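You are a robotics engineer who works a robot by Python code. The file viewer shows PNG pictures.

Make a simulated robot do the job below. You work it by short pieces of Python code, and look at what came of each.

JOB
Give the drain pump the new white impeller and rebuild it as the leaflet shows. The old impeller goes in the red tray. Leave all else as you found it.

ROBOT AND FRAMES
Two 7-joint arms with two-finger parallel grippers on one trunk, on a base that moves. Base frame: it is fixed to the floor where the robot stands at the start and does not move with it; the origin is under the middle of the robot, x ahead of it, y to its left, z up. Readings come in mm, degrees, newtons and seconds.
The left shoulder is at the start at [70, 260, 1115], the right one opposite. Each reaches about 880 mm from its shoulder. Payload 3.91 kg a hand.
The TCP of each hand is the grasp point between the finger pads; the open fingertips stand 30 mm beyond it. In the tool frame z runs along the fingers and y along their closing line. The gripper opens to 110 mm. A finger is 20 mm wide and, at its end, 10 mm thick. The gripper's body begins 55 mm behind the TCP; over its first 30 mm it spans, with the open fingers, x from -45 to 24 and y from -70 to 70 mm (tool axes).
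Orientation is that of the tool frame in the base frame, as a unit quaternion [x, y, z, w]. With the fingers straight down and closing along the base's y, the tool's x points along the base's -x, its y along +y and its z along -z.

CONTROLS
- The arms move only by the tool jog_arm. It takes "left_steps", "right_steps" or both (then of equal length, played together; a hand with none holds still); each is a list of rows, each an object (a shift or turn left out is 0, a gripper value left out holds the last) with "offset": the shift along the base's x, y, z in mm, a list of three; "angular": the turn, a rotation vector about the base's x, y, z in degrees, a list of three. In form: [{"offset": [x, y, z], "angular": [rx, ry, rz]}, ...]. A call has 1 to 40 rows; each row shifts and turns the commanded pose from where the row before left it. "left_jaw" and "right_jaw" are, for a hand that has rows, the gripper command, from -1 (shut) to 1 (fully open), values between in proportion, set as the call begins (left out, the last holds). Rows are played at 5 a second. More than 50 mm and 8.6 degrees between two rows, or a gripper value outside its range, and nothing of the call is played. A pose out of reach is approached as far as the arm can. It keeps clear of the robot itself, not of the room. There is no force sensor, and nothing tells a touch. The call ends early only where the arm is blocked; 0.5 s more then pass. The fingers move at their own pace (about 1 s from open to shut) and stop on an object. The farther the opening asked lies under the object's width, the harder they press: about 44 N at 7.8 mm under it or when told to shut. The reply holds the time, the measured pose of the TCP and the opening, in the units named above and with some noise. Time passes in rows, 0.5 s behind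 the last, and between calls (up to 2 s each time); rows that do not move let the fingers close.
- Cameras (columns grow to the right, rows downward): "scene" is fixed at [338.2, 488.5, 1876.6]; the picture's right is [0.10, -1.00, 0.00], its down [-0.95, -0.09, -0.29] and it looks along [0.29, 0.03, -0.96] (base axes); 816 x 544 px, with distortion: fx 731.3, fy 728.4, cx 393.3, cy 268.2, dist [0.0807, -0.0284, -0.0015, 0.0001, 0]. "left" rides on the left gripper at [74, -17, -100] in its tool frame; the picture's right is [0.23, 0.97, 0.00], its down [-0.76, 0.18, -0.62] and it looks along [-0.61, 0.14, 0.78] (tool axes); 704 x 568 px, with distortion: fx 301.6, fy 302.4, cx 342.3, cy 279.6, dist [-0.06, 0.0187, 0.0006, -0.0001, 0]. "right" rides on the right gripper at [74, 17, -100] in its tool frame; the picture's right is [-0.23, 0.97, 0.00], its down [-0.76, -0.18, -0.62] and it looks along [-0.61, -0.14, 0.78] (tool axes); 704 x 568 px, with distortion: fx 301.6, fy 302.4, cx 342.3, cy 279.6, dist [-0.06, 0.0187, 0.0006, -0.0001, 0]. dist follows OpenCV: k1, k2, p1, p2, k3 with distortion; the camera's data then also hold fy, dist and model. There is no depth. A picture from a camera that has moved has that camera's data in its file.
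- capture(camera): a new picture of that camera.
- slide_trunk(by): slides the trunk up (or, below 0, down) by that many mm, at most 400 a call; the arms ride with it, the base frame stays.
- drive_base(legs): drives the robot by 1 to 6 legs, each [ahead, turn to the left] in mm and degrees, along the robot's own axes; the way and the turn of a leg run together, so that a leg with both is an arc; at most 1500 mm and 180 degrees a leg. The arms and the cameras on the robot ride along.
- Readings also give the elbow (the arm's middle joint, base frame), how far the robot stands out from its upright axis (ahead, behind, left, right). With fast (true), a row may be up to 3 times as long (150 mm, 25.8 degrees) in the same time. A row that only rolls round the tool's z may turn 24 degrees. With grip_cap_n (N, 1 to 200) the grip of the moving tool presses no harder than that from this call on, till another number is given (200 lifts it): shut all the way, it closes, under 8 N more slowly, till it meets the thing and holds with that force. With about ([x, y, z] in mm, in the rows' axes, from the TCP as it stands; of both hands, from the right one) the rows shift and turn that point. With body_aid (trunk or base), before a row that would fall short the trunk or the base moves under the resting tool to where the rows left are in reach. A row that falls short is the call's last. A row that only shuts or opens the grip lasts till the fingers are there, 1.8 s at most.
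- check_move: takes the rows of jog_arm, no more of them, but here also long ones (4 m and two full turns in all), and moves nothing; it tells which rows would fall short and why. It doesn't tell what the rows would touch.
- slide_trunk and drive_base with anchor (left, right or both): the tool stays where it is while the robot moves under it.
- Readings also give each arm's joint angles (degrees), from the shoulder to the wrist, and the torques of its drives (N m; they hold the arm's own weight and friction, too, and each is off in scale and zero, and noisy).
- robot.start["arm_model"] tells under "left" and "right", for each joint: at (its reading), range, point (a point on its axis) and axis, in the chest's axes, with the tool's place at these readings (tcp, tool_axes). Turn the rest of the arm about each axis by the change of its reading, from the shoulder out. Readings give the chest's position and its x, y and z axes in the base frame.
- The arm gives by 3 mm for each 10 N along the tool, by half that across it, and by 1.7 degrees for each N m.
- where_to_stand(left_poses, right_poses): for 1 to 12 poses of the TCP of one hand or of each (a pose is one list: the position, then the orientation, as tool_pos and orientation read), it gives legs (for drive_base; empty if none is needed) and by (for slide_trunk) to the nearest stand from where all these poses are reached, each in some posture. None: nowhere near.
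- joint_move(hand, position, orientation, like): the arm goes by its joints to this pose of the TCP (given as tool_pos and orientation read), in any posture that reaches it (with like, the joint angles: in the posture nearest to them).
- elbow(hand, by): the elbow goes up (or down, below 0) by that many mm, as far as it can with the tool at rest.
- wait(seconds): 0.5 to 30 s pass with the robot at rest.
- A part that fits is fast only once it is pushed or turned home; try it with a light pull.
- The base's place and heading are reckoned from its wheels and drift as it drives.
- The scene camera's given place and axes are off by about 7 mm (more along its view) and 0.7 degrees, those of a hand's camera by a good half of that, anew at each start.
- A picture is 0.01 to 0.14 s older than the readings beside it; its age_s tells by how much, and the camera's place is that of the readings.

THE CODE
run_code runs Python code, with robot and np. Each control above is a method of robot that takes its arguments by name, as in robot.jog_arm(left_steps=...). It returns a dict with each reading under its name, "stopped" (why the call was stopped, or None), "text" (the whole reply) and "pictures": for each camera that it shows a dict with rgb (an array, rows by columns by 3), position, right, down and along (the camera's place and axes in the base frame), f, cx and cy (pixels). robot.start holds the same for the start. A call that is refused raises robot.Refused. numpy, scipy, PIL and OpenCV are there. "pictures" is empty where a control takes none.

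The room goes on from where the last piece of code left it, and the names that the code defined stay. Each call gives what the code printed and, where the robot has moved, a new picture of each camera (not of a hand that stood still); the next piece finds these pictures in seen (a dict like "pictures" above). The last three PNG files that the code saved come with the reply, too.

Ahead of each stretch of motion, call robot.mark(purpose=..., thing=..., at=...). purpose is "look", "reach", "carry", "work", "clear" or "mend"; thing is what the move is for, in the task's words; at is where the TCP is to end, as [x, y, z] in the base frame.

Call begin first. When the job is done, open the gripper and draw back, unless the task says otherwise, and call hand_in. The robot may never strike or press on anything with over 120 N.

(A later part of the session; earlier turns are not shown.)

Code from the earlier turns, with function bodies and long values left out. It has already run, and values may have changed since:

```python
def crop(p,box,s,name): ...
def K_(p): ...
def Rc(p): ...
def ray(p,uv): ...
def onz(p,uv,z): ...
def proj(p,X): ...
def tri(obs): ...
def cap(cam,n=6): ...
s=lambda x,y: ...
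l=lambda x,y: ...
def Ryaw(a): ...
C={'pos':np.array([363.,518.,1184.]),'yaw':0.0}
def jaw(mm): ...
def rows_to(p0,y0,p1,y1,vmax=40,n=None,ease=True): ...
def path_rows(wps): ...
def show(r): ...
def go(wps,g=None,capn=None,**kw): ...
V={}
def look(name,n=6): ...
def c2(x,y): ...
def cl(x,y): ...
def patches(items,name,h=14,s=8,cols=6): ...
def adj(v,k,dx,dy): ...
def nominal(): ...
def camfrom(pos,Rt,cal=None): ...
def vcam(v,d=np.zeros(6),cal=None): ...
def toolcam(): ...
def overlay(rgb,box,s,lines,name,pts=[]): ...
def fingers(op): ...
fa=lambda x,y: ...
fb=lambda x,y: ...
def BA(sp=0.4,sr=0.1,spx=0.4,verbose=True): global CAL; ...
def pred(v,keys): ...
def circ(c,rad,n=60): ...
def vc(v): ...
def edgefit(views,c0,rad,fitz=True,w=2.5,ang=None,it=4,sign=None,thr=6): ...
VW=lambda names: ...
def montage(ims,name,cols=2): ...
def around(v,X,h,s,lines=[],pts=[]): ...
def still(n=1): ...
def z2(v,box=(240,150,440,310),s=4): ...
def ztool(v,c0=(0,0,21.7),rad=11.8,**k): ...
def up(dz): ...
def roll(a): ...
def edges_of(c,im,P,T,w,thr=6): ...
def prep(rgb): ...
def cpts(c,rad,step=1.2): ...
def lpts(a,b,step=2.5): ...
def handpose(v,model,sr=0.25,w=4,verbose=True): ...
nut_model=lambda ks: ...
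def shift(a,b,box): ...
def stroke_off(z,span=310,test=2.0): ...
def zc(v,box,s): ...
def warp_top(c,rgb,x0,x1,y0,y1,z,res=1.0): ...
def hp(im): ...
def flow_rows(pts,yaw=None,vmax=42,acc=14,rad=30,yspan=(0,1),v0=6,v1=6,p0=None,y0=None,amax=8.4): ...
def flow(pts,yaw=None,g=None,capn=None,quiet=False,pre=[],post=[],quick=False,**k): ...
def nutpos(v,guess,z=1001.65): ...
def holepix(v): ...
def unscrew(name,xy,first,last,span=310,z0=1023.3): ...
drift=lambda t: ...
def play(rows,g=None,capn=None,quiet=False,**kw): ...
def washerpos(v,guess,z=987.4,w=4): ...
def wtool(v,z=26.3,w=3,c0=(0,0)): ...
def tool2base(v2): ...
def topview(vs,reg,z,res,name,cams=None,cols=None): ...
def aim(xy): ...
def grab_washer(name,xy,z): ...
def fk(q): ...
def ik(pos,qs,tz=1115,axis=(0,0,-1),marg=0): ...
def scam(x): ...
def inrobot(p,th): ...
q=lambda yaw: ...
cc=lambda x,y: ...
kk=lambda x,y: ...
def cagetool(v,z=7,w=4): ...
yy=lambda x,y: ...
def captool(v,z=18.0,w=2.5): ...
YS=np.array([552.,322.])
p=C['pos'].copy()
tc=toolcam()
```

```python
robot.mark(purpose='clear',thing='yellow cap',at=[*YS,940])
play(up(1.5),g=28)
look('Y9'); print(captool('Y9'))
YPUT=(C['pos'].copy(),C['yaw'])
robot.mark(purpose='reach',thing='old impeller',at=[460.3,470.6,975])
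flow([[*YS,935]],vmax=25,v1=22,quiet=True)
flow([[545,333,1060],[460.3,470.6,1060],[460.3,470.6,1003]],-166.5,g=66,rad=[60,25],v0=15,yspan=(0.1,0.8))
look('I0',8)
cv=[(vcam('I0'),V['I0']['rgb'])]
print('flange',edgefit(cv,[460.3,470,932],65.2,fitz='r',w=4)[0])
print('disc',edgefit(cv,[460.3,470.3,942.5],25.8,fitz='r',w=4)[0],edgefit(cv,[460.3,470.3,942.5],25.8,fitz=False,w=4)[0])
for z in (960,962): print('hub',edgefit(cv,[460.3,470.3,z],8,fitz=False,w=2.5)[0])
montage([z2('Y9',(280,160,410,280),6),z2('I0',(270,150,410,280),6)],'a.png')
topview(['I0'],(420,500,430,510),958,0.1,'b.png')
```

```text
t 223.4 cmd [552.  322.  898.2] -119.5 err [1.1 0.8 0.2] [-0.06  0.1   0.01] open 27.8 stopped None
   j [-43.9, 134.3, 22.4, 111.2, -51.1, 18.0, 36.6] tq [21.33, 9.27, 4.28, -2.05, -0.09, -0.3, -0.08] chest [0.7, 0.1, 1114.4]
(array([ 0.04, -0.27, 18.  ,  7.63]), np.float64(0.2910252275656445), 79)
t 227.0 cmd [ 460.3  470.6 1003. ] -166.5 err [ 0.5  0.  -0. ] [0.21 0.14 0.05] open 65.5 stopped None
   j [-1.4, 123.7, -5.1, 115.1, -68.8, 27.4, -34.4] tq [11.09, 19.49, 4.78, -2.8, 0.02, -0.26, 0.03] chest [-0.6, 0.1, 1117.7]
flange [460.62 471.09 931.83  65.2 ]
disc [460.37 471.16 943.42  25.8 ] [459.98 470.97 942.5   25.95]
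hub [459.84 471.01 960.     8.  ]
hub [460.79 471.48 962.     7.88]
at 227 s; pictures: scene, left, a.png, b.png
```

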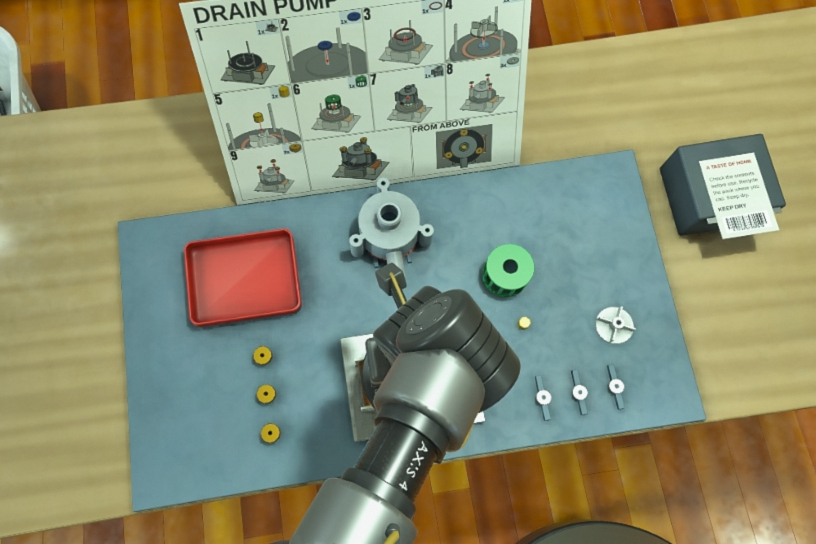

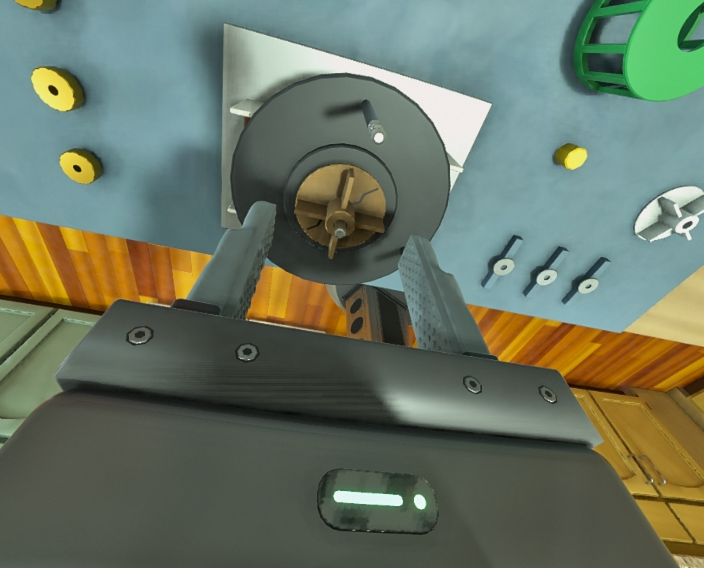

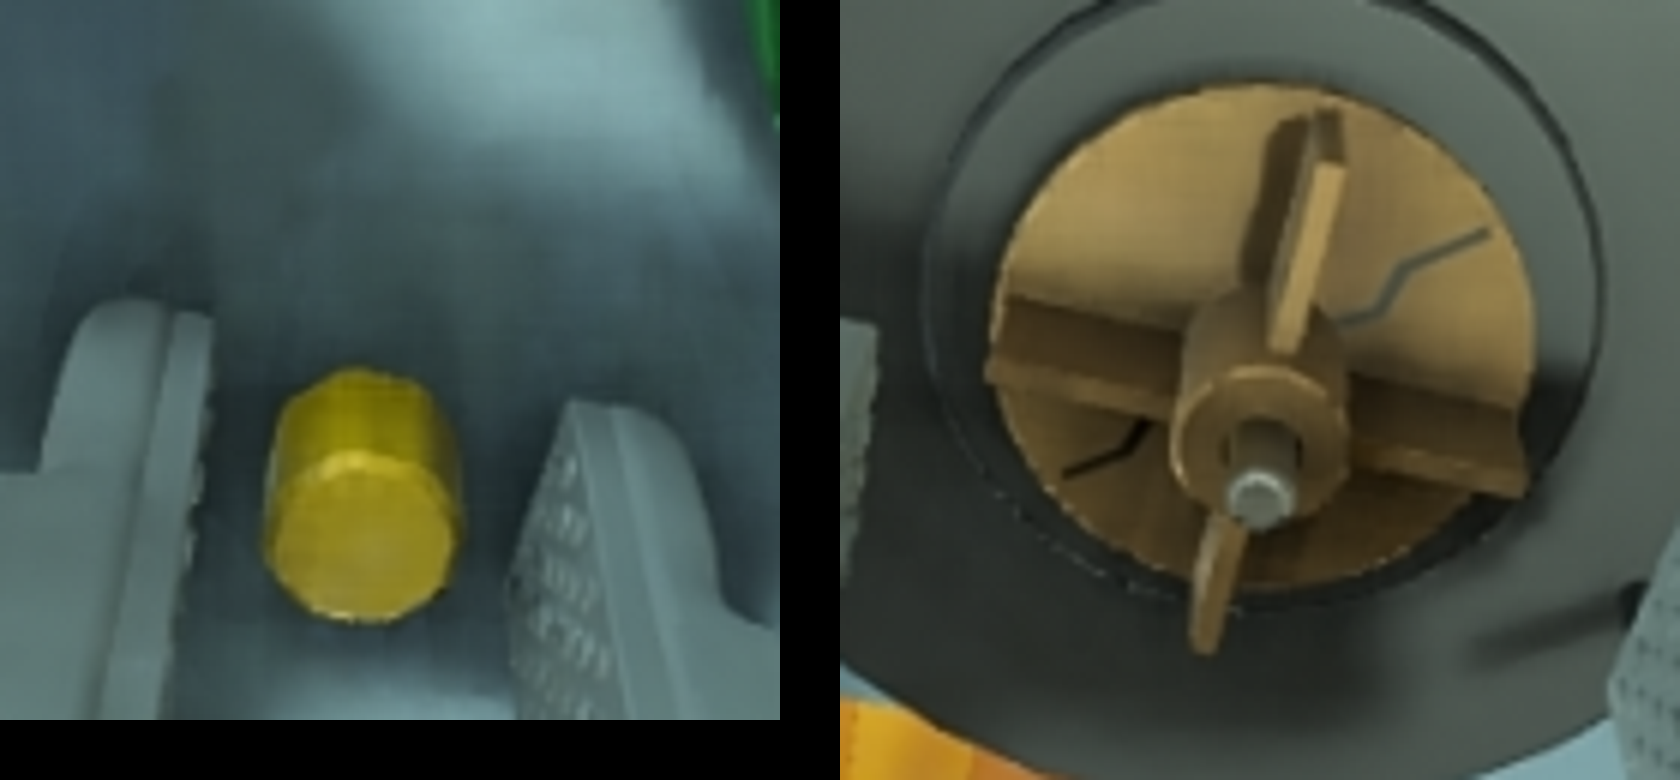

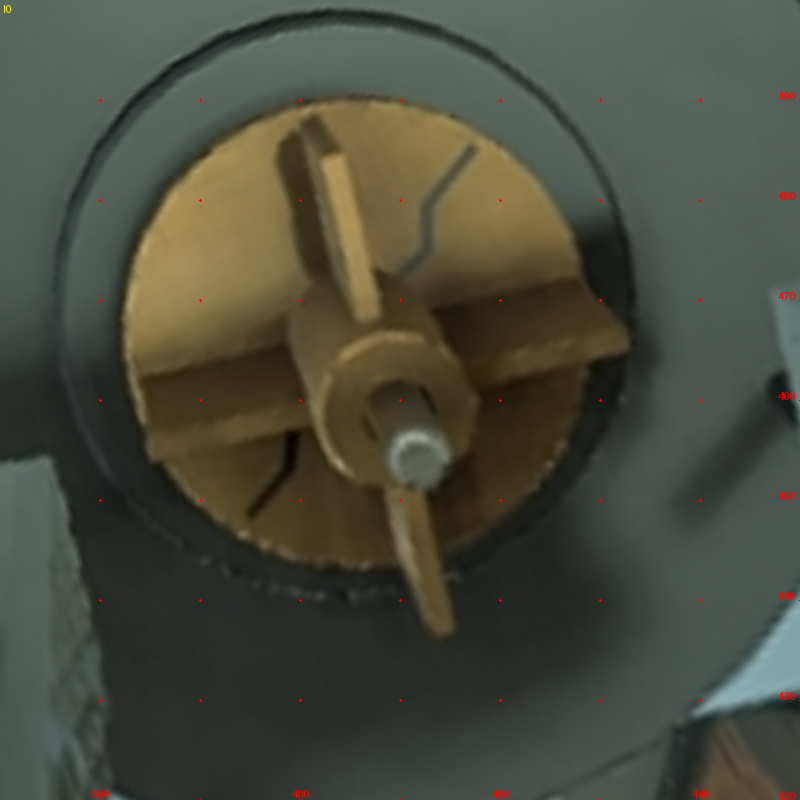

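```python
flow([[*aim([460.5,471.1]),974.4]],vmax=12,v1=3)
look('I1')
def hubtool(v,z=13.4,w=2.5): return edgefit([(toolcam(),V[v]['rgb'])],[0,0,z],7.9,fitz=False,w=w)
print(hubtool('I1'))
play(still(1),g=0,capn=25)
look('I2'); print(hubtool('I2'))
robot.mark(purpose='carry',thing='old impeller',at=[578,700,905])
flow([C['pos']+[0,0,4]],vmax=3,v0=2)
look('I3'); print(hubtool('I3'))
montage([z2(v,(270,160,420,300),5) for v in ['I2','I3']],'a.png')
```

```text
t 227.9 cmd [460.4 471.4 974.4] -166.5 err [0.7 0.5 1.3] [0.21 0.14 0.17] open 65.5 stopped None
   j [-3.1, 121.0, -6.1, 116.0, -67.4, 23.4, -33.6] tq [11.2, 19.61, 5.49, -2.59, 0.03, -0.3, -0.02] chest [-0.4, 0.2, 1117.7]
(array([-0.39,  1.45, 13.4 ,  7.93]), np.float64(0.09962271361309408), 81)
t 229.5 cmd [460.4 471.4 974.4] -166.5 err [ 0.3 -0.8  0.9] [0.1  0.13 0.17] open 50.8 stopped None
   j [-3.2, 121.0, -6.0, 115.9, -67.3, 23.6, -33.6] tq [10.71, 20.34, 5.22, -2.58, 0.03, -0.41, 0.0] chest [-0.7, -0.0, 1117.7]
(array([-0.48,  0.35, 13.4 ,  7.89]), np.float64(0.1965251289520013), 77)
t 230.3 cmd [460.4 471.4 978.4] -166.5 err [ 1.3  0.4 -0.2] [0.1  0.13 0.17] open 50.8 stopped None
   j [-3.0, 121.3, -5.9, 115.7, -67.5, 24.1, -33.7] tq [10.5, 20.81, 5.49, -2.82, -0.22, -0.3, 0.01] chest [-0.6, -0.0, 1117.7]
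(array([-0.47,  0.35, 13.4 ,  7.89]), np.float64(0.19060915488248098), 84)
at 230 s; pictures: scene, left, a.png
```

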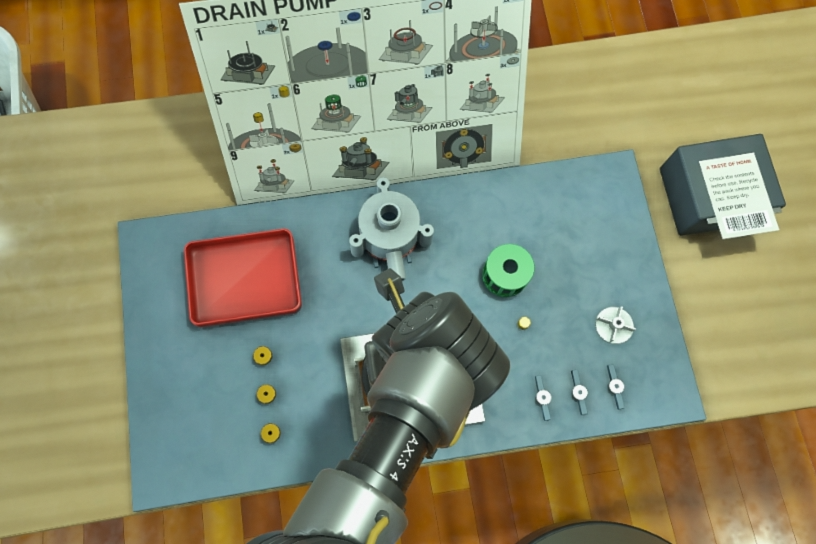

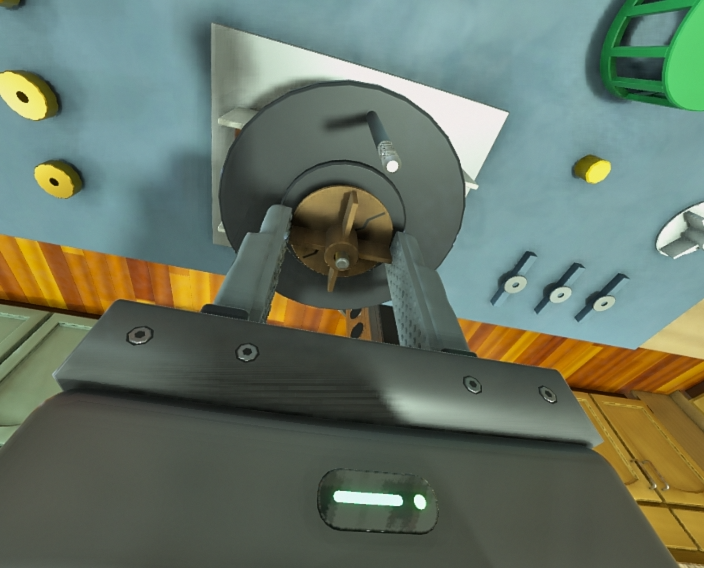

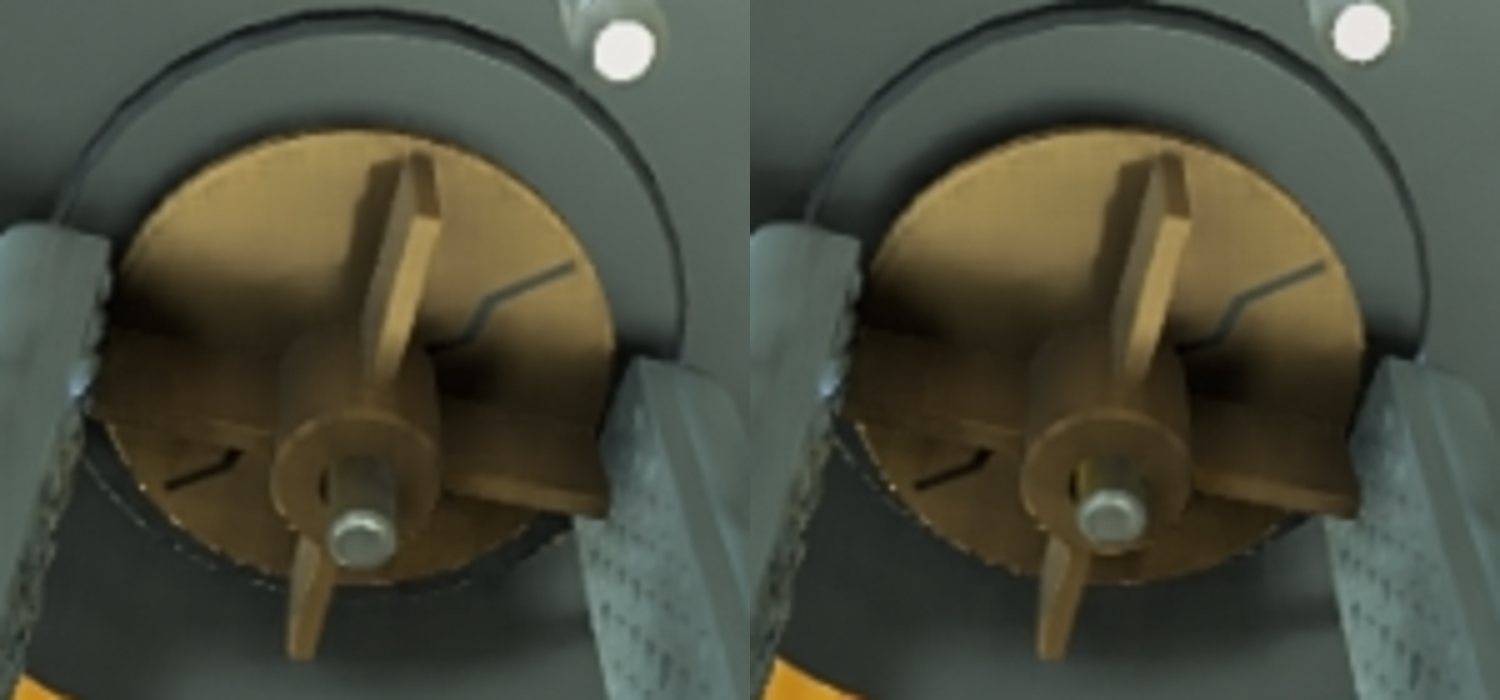

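```python
p=C['pos'].copy()
flow([[p[0]-0.1,p[1]-0.4,1008]],vmax=10,v0=4,v1=10,quiet=True)
flow([[p[0]-0.1,p[1]-0.4,1072]],vmax=25,v0=10)
look('I4',8); print(hubtool('I4'))
montage([z2('I4',(270,100,420,290),7)],'a.png',1)
```

```text
t 232.9 cmd [ 460.3  471.  1072. ] -166.5 err [-0.6  1.  -0.1] [0.1  0.13 0.17] open 50.8 stopped None
   j [1.2, 133.1, -6.2, 110.3, -68.4, 38.3, -38.5] tq [9.96, 17.41, 4.94, -3.21, 0.04, -0.28, 0.02] chest [0.5, 0.2, 1115.6]
(array([-0.45,  0.34, 13.4 ,  7.81]), np.float64(0.2959522321335125), 87)
at 233 s; pictures: scene, left, a.png
```

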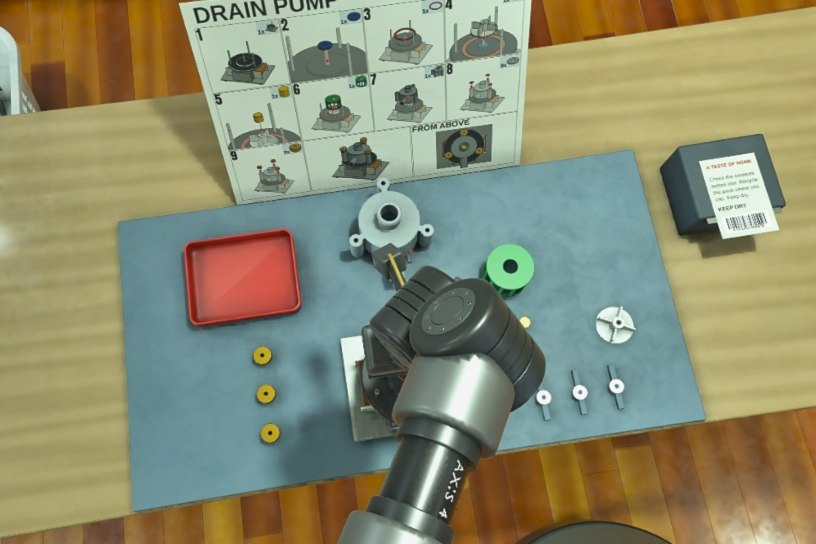

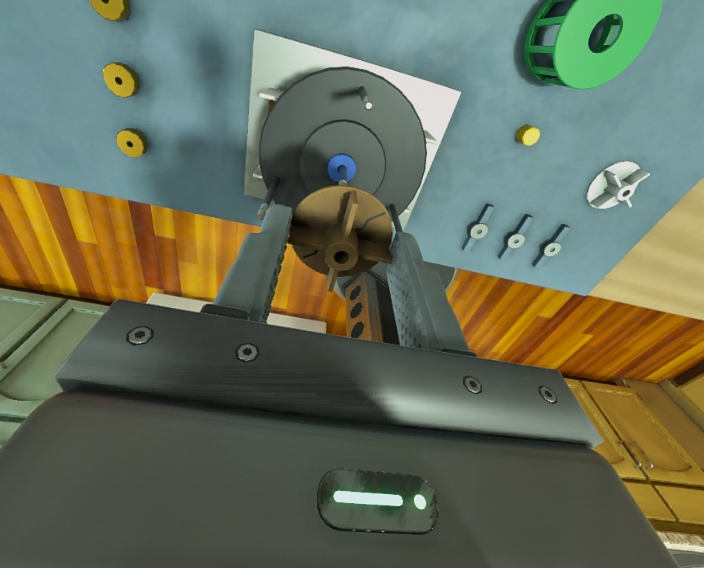

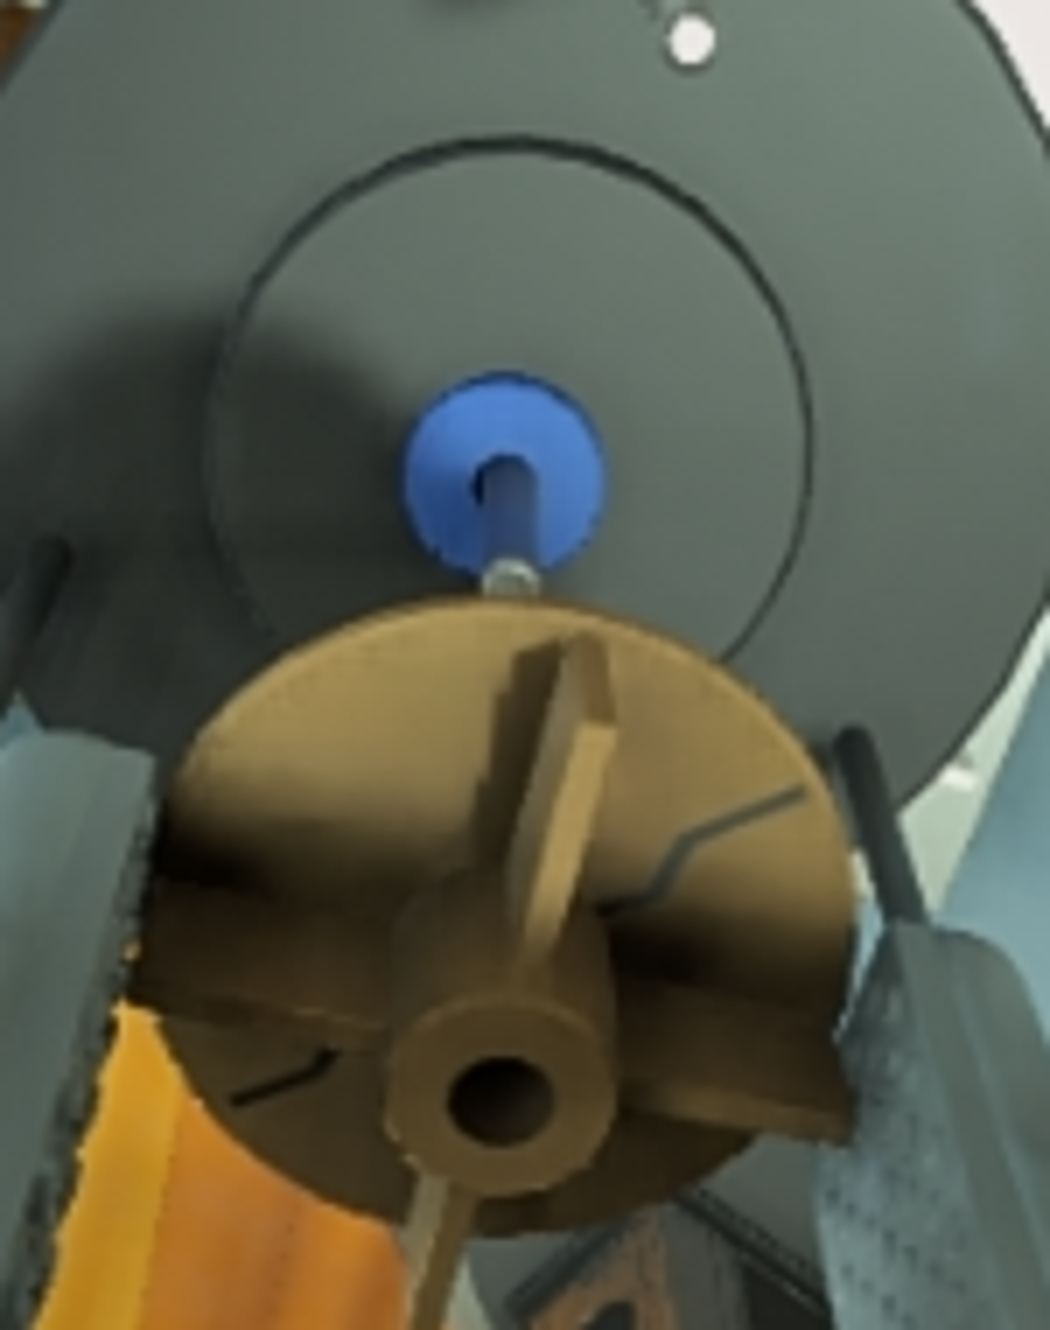

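```python
TS=np.array([575.,700.])
rows=flow_rows([[*TS,1060],[*TS,902.5]],rad=[70],v1=2)
t=robot.check_move(left_steps=rows)['text']; print(t)
topview(['wF0'],(480,680,600,820),885,0.3,'a.png')
if t.startswith('every'):
    robot.mark(purpose='carry',thing='old impeller',at=[*TS,903])
    play(rows)
    look('I5'); print(hubtool('I5'))
```

```text
every row is in reach
t 235.8 cmd [575.  700.  902.5] -166.5 err [0.7 0.6 3.2] [0.11 0.01 0.28] open 49.6 stopped None
   j [-55.7, 123.3, -8.3, 45.1, -40.3, 57.5, -63.7] tq [17.3, 13.12, 0.94, -4.21, -0.03, 0.14, -0.13] chest [-0.8, -1.5, 1115.2]
(array([-0.28,  0.76, 13.4 ,  7.83]), np.float64(0.19776301414124564), 92)
at 236 s; pictures: scene, left, a.png
```

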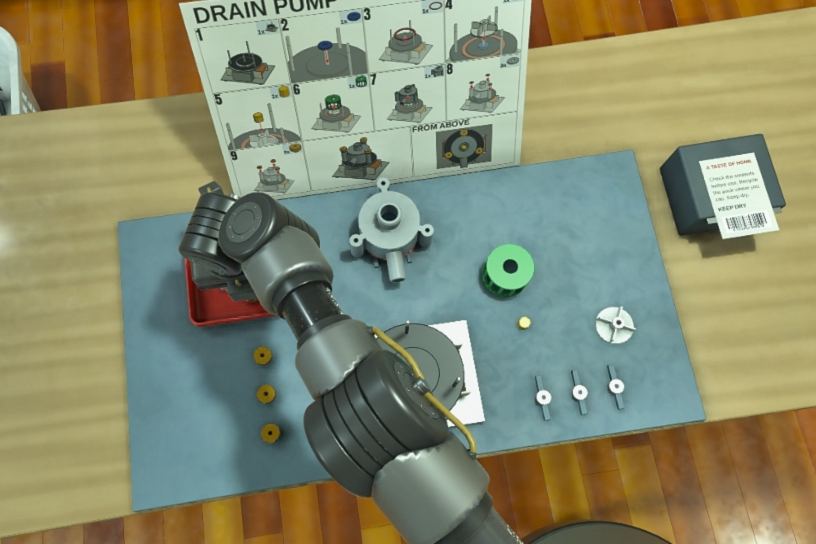

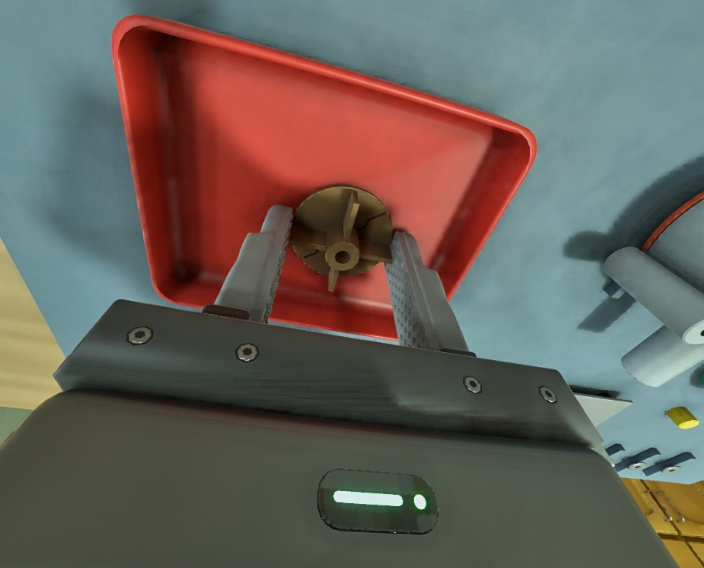

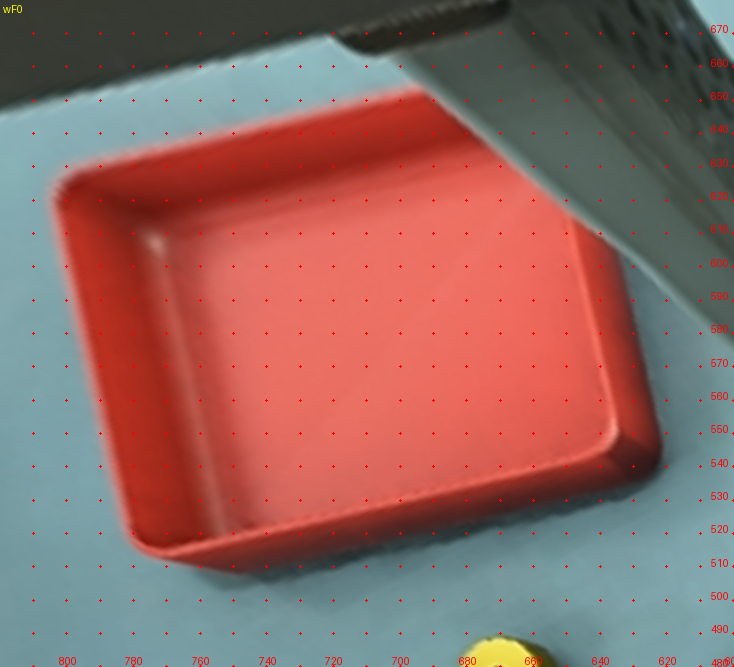

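```python
c=vcam('rNL0'); a=onz(c,[(414.5,114.5),(538,7)],884.5); print(a,np.degrees(np.arctan2(*(a[1]-a[0])[[1,0]])))
c=vcam('rNR1'); a=onz(c,[(530,171),(671.5,77),(574,68),(609,178)],884.5); print(a,np.degrees(np.arctan2(*(a[1]-a[0])[[1,0]])),np.degrees(np.arctan2(*(a[3]-a[2])[[1,0]])))
robot.mark(purpose='clear',thing='old impeller',at=[*TS,960])
play(up(2.0),quiet=True)
play(still(1),g=66)
look('I6')
NI=np.array([560.0,195.5])
rows=flow_rows([[*TS,1065],[560,380,1065],[*NI,985],[*NI,930]],-196,rad=[70,80,30],yspan=(0.2,0.9))
t=robot.check_move(left_steps=rows)['text']; print(t)
if t.startswith('every'):
    robot.mark(purpose='reach',thing='new white impeller',at=[*NI,901])
    play(rows); look('N0',8)
    cv=[(vcam('N0'),V['N0']['rgb'])]
    print(edgefit(cv,[*NI,869],25.8,fitz='r',w=4)[0],edgefit(cv,[*NI,887.3],3.5,fitz=False,w=3)[0])
    topview(['N0'],(520,600,155,235),884.5,0.1,'b.png')
```

```text
[[536.76 202.24 884.5 ]
 [583.26 190.11 884.5 ]] -14.61694523653244
[[536.33 202.83 884.5 ]
 [582.54 190.32 884.5 ]
 [565.72 219.8  884.5 ]
 [553.19 173.41 884.5 ]] -15.14039663469863 -105.1131713137875
t 236.7 cmd [575.  700.  904.5] -166.5 err [0.5 1.2 1.5] [0.   0.   0.17] open 66.4 stopped None
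   j [-55.7, 123.3, -8.4, 45.0, -40.3, 57.8, -63.8] tq [19.11, 15.0, 0.59, -5.12, -0.12, -0.26, -0.02] chest [1.0, 0.6, 1114.9]
every row is in reach
t 241.0 cmd [560.  195.5 930. ] -196.0 err [-1.2 -0.6  0. ] [0.13 0.1  0.02] open 66.4 stopped None
   j [-52.6, 144.2, 44.2, 110.4, -59.8, 20.5, -25.1] tq [26.33, 4.27, 4.77, -1.91, 0.1, -0.31, -0.08] chest [-0.5, -0.6, 1115.4]
[560.77 197.47 868.76  25.8 ] [560.73 197.45 887.3    3.45]
at 241 s; pictures: scene, left, b.png
```

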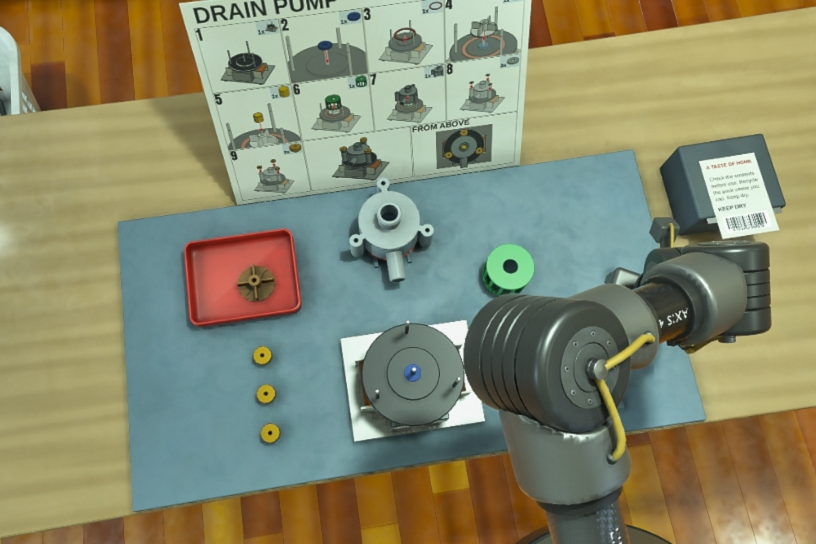

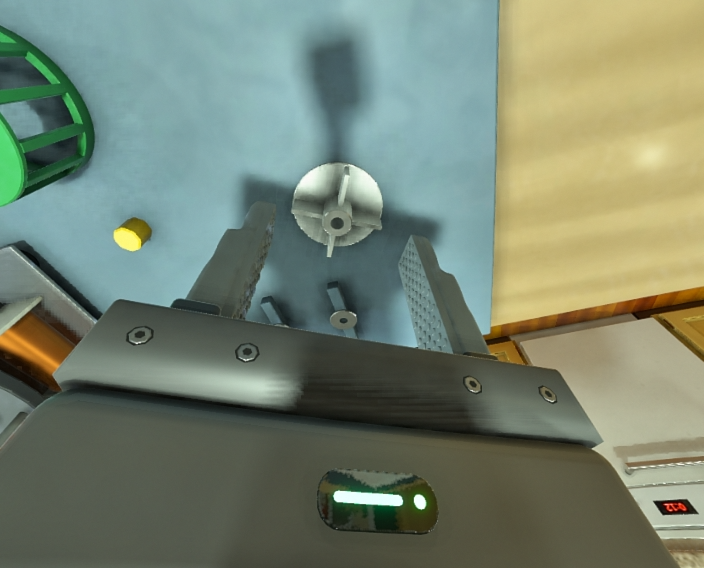

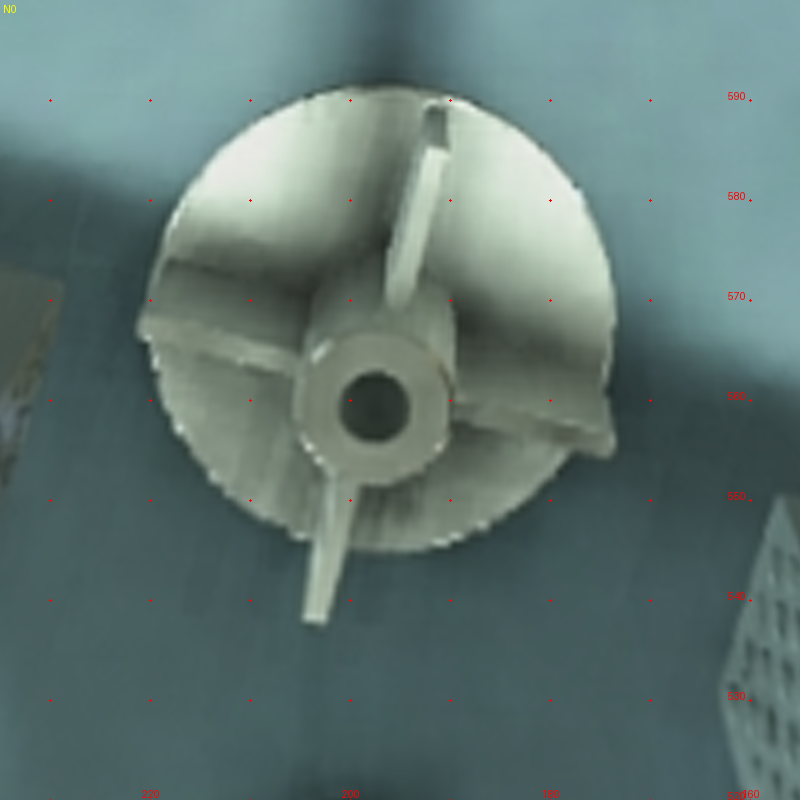

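```python
flow([[*aim([560.7,197.4]),900.0]],-194.5,vmax=12,v1=3)
look('N1')
def holetool(v,z=13.0,w=2.5): return edgefit([(toolcam(),V[v]['rgb'])],[0,0,z],3.5,fitz=False,w=w)
def disctool(v,z=31.5,w=3): return edgefit([(toolcam(),V[v]['rgb'])],[0,0,z],25.8,fitz='r',w=w)
e=disctool('N1'); print(e,holetool('N1'),hubtool('N1',13.0))
d=e[0][:2]-[0,0.3]; assert np.abs(d).max()<2.5
if np.abs(d).max()>0.6: play([{'offset':tool2base(d).tolist()}],quiet=True)
play(still(1),g=0,capn=30)
look('N2'); print(disctool('N2'),holetool('N2'))
montage([z2(v,(270,160,420,300),5) for v in ['N1','N2']],'a.png')
```

```text
t 242.0 cmd [560.8 197.7 900. ] -194.5 err [-0.9 -0.4  1.2] [0.14 0.21 0.14] open 66.4 stopped None
   j [-56.0, 144.0, 43.2, 110.2, -57.7, 17.2, -23.6] tq [26.49, 3.87, 5.18, -1.62, 0.02, -0.26, -0.05] chest [-0.6, -0.1, 1115.4]
(array([ 0.21,  0.59, 32.11, 25.8 ]), np.float64(0.15045782560729598), 90) (array([ 0.44,  0.59, 13.  ,  3.46]), np.float64(0.09778763518280176), 94) (array([ 0.58,  0.15, 13.  ,  7.61]), np.float64(0.3076298811447026), 91)
t 243.6 cmd [560.8 197.7 900. ] -194.5 err [-0.5 -0.1  0.9] [0.14 0.21 0.14] open 50.7 stopped None
   j [-56.1, 144.0, 43.1, 110.1, -57.6, 17.2, -23.7] tq [25.87, 4.67, 5.21, -2.06, -0.06, -0.18, -0.01] chest [-0.6, -0.2, 1115.4]
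(array([ 0.08,  0.37, 31.58, 25.8 ]), np.float64(0.10503890984206762), 85) (array([ 0.02,  0.42, 13.  ,  3.45]), np.float64(0.08714231164269765), 94)
at 244 s; pictures: scene, left, a.png
```

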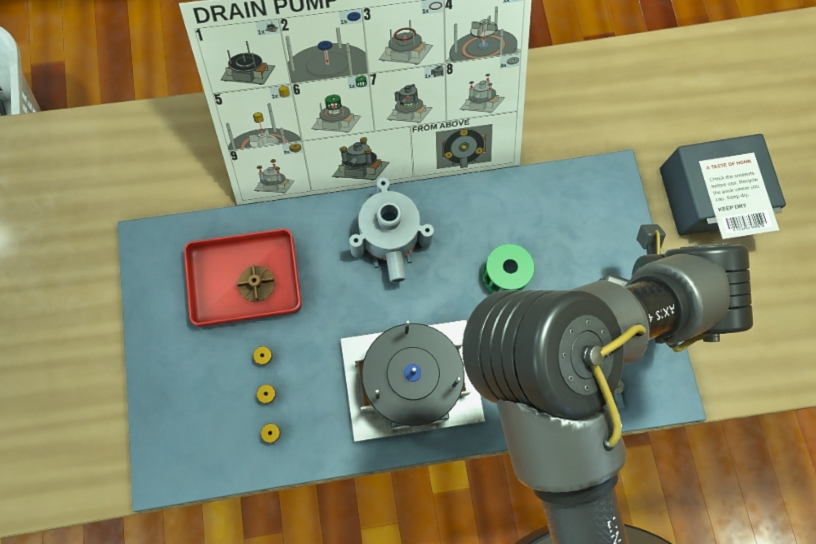

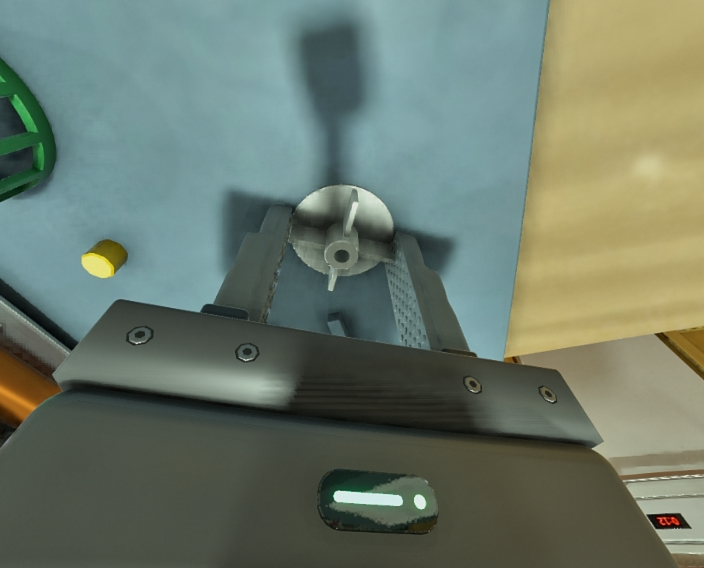

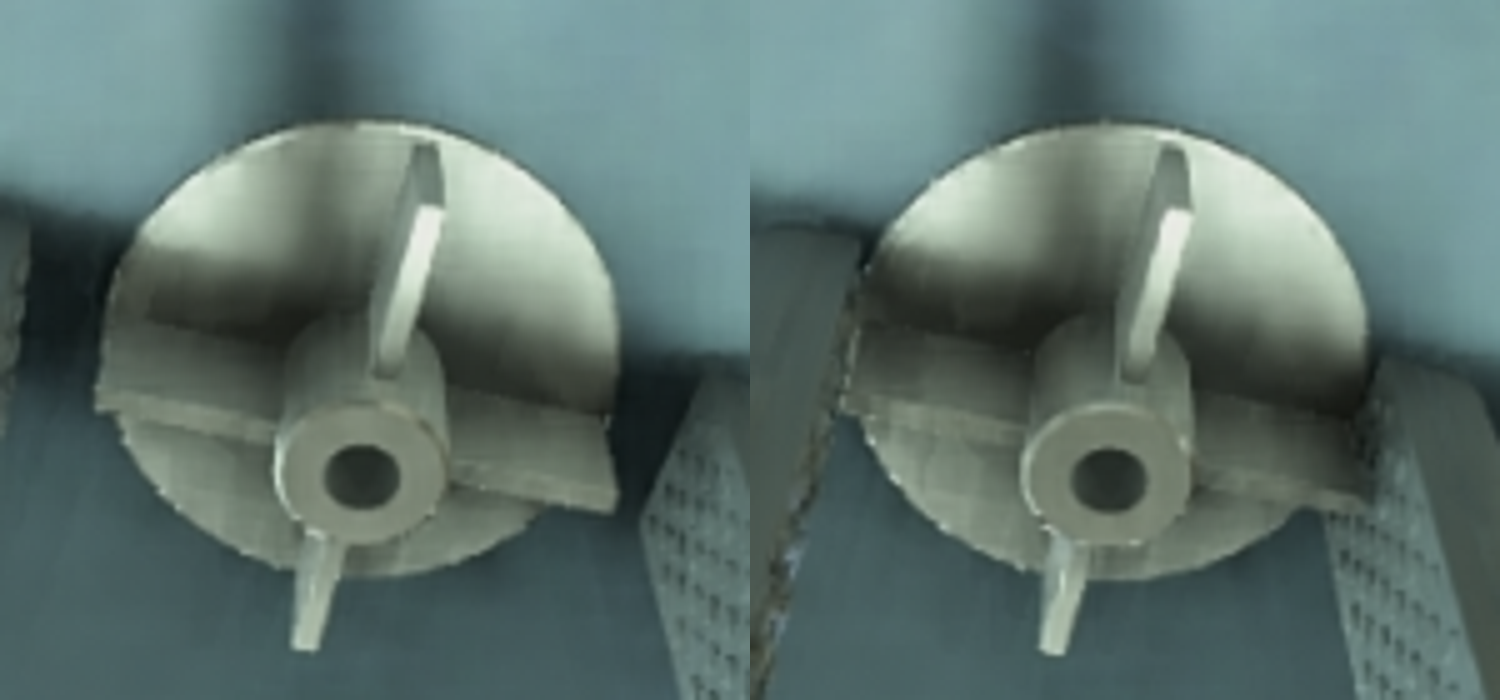

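```python
def basefit(v,dz=0):
    """pump axis in the tool frame from flange and spigot outlines"""
    h=V[v]['cmd'][0][2]+0.4
    c=vcam(v); g=Ryaw(V[v]['cmd'][1]).inv().apply(np.r_[460.5,470.9,932]-V[v]['cmd'][0]); cv=[(toolcam(),V[v]['rgb'])]
    a=edgefit(cv,g,65.2,fitz='r',w=4,ang=[(-115,115)]); 
    b=edgefit(cv,[a[0][0],a[0][1],a[0][2]-3],34,fitz=False,w=2.5,ang=[(-70,70)])
    return a[0][:3],b[0],round(a[1],2)
for v,zt in [('I0',33),('I1',4.5),('I2',4.5),('I3',8.3),('Y6',70.5)]:
    b=basefit(v); zt=b[0][2]-38.6
    print(v,b,'tip',edgefit([(toolcam(),V[v]['rgb'])],[b[0][0],b[0][1],zt],3.0,fitz=False,w=2.5,ang=[(60,300)])[0])
robot.mark(purpose='carry',thing='new white impeller',at=[460.5,471,974.5])
p=C['pos'].copy()
rows=flow_rows([[p[0],p[1],975],[535,330,1066],[460.3,471.1,1066],[460.3,471.1,1010]],-166.5,rad=[45,60,28],yspan=(0.1,0.7),v1=3,vmax=36,acc=10)
t=robot.check_move(left_steps=rows)['text']; print(t)
if t.startswith('every'):
    play(rows); look('N3',8)
    print(disctool('N3'),holetool('N3')); print(basefit('N3'))
```

```text
I0 (array([ 0.44, -0.42, 71.23]), array([ 0.7 , -0.59, 68.23, 33.58]), np.float64(0.18)) tip [ 0.44 -0.55 32.63  2.76]
I1 (array([-0.28,  1.59, 42.96]), array([ 0.1 ,  1.35, 39.96, 33.54]), np.float64(0.18)) tip [-0.39  1.42  4.36  2.91]
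I2 (array([-0.31,  0.8 , 43.11]), array([-0.04,  0.61, 40.11, 33.62]), np.float64(0.19)) tip [-0.39  0.75  4.51  2.89]
I3 (array([-0.55,  0.82, 46.69]), array([-0.22,  0.61, 43.69, 33.56]), np.float64(0.21)) tip [-0.62  0.76  8.09  2.93]
Y6 (array([  0.05,   1.1 , 108.51]), array([ -0.63,   1.25, 105.51,  33.93]), np.float64(0.18)) tip [ 0.36  1.02 69.91  2.78]
every row is in reach
t 247.0 cmd [ 460.3  471.1 1010. ] -166.5 err [ 0.4 -0.8 -1.2] [0.21 0.14 0.05] open 50.7 stopped None
   j [-1.1, 125.5, -6.3, 114.8, -67.2, 28.8, -34.6] tq [10.73, 18.86, 5.5, -3.27, 0.01, -0.12, -0.01] chest [-0.7, -0.1, 1115.4]
(array([ 1.01, -0.16, 30.28, 25.8 ]), np.float64(0.20292055574796064), 87) (array([ 0.04,  0.26, 13.  ,  3.46]), np.float64(0.09705902718172077), 94)
(array([ 0.75,  0.27, 77.7 ]), array([ 1.18,  0.05, 74.7 , 33.44]), np.float64(0.18))
at 247 s; pictures: scene, left
```

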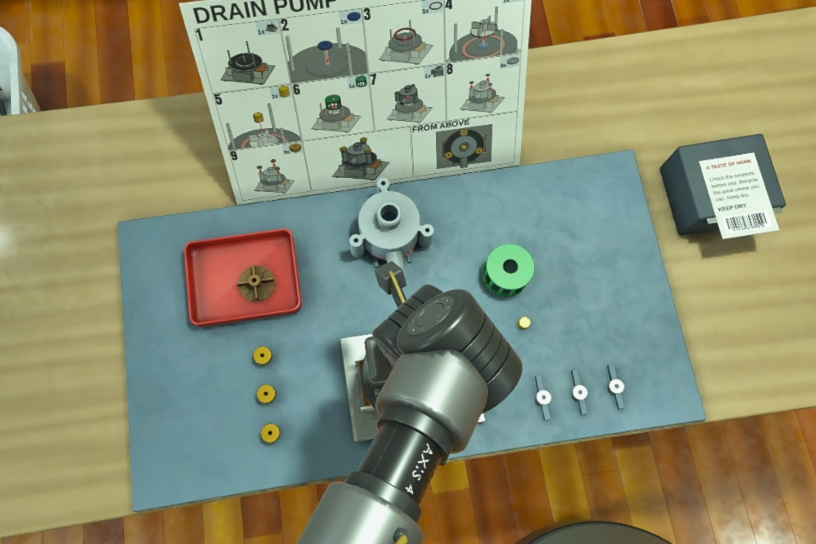

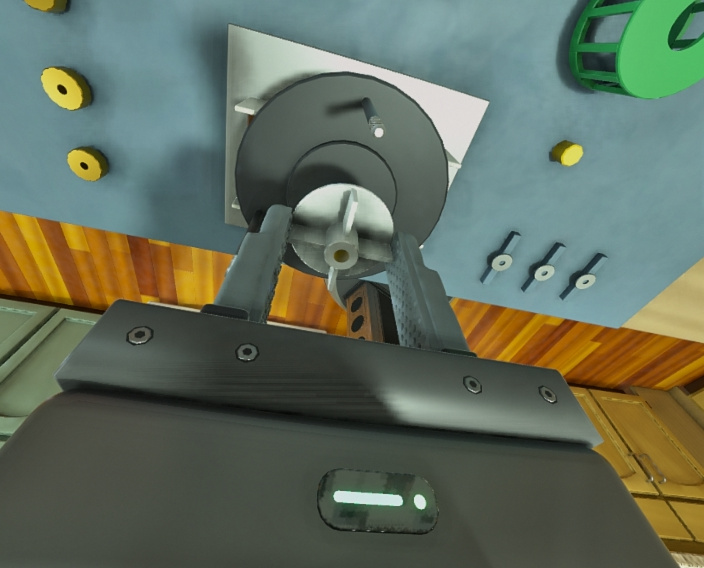

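```python
tc=toolcam()
ims=[overlay(V[v]['rgb'],(280,170,405,300),6,[proj(tc,circ([0.05,0.35,31.5],25.9)),proj(tc,circ([0.05,0.35,13],3.5)),proj(tc,np.array([[24.7,0.35,15.7],[-24.7,0.35,15.7]]))],'tmp.jpg') for v in ['N2','N3']]
montage(ims,'a.png')
```

```text
at 247 s; pictures: a.png
```

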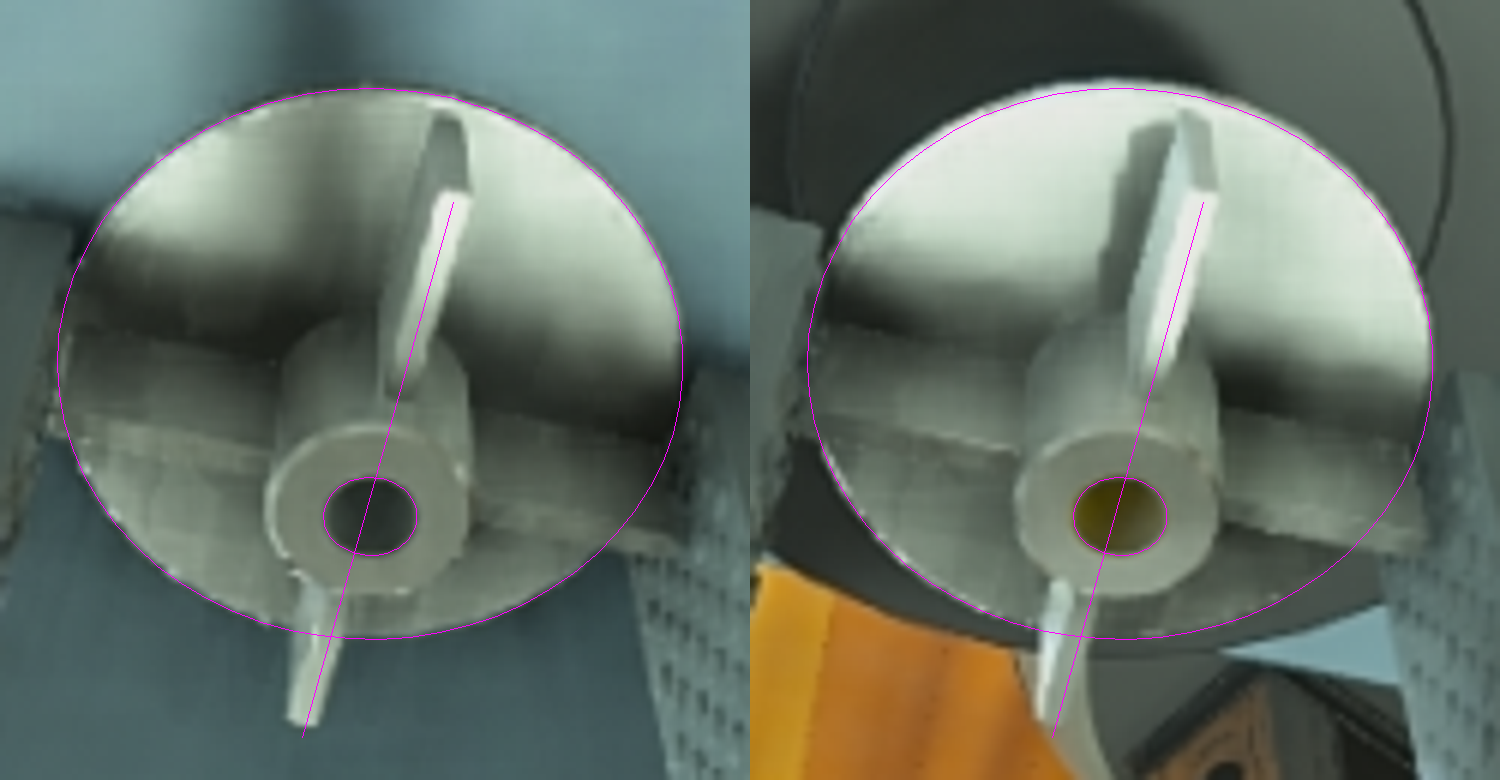

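```python
t=C['pos']+tool2base([0.65,-0.05])
flow([[t[0],t[1],1006.5],[t[0],t[1],1000.5]],vmax=3,v0=3,v1=2,rad=1)
look('N4'); b=basefit('N4'); print(b,holetool('N4'))
assert b[0][2]<70.3
flow([[t[0],t[1],973.3]],vmax=8,v0=3,v1=2)
look('N5'); print(basefit('N5'),holetool('N5'),hubtool('N5',13))
montage([z2(v,(270,160,420,300),5) for v in ['I2','N5']],'a.png')
```

```text
t 248.2 cmd [ 460.9  471.3 1000.5] -166.5 err [-0.2  0.8 -0.5] [-0.03  0.23  0.05] open 50.7 stopped None
   j [-1.9, 124.7, -6.5, 114.9, -66.8, 27.8, -34.4] tq [10.99, 20.11, 5.22, -3.34, 0.1, -0.71, 0.0] chest [-0.1, 0.2, 1116.3]
(array([ 0.09,  0.48, 68.67]), array([ 0.4 ,  0.3 , 65.67, 33.52]), np.float64(0.18)) (array([ 0.03,  0.26, 13.  ,  3.45]), np.float64(0.09842671349320484), 94)
t 249.5 cmd [460.9 471.3 973.3] -166.5 err [ 0.2 -1.1  0.5] [ 0.21  0.14 -0.06] open 50.7 stopped None
   j [-3.6, 122.2, -7.1, 116.1, -65.4, 23.8, -33.3] tq [9.97, 18.55, 4.79, -2.36, 0.17, -0.28, -0.01] chest [-0.5, -0.1, 1116.3]
(array([-0.17,  0.37, 42.57]), array([ 0.23,  0.13, 39.57, 33.55]), np.float64(0.19)) (array([-0.12,  0.3 , 13.  ,  3.63]), np.float64(0.1902001719091169), 79) (array([-0.22,  0.22, 13.  ,  7.5 ]), np.float64(0.2006073700841594), 78)
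at 249 s; pictures: scene, left, a.png
```

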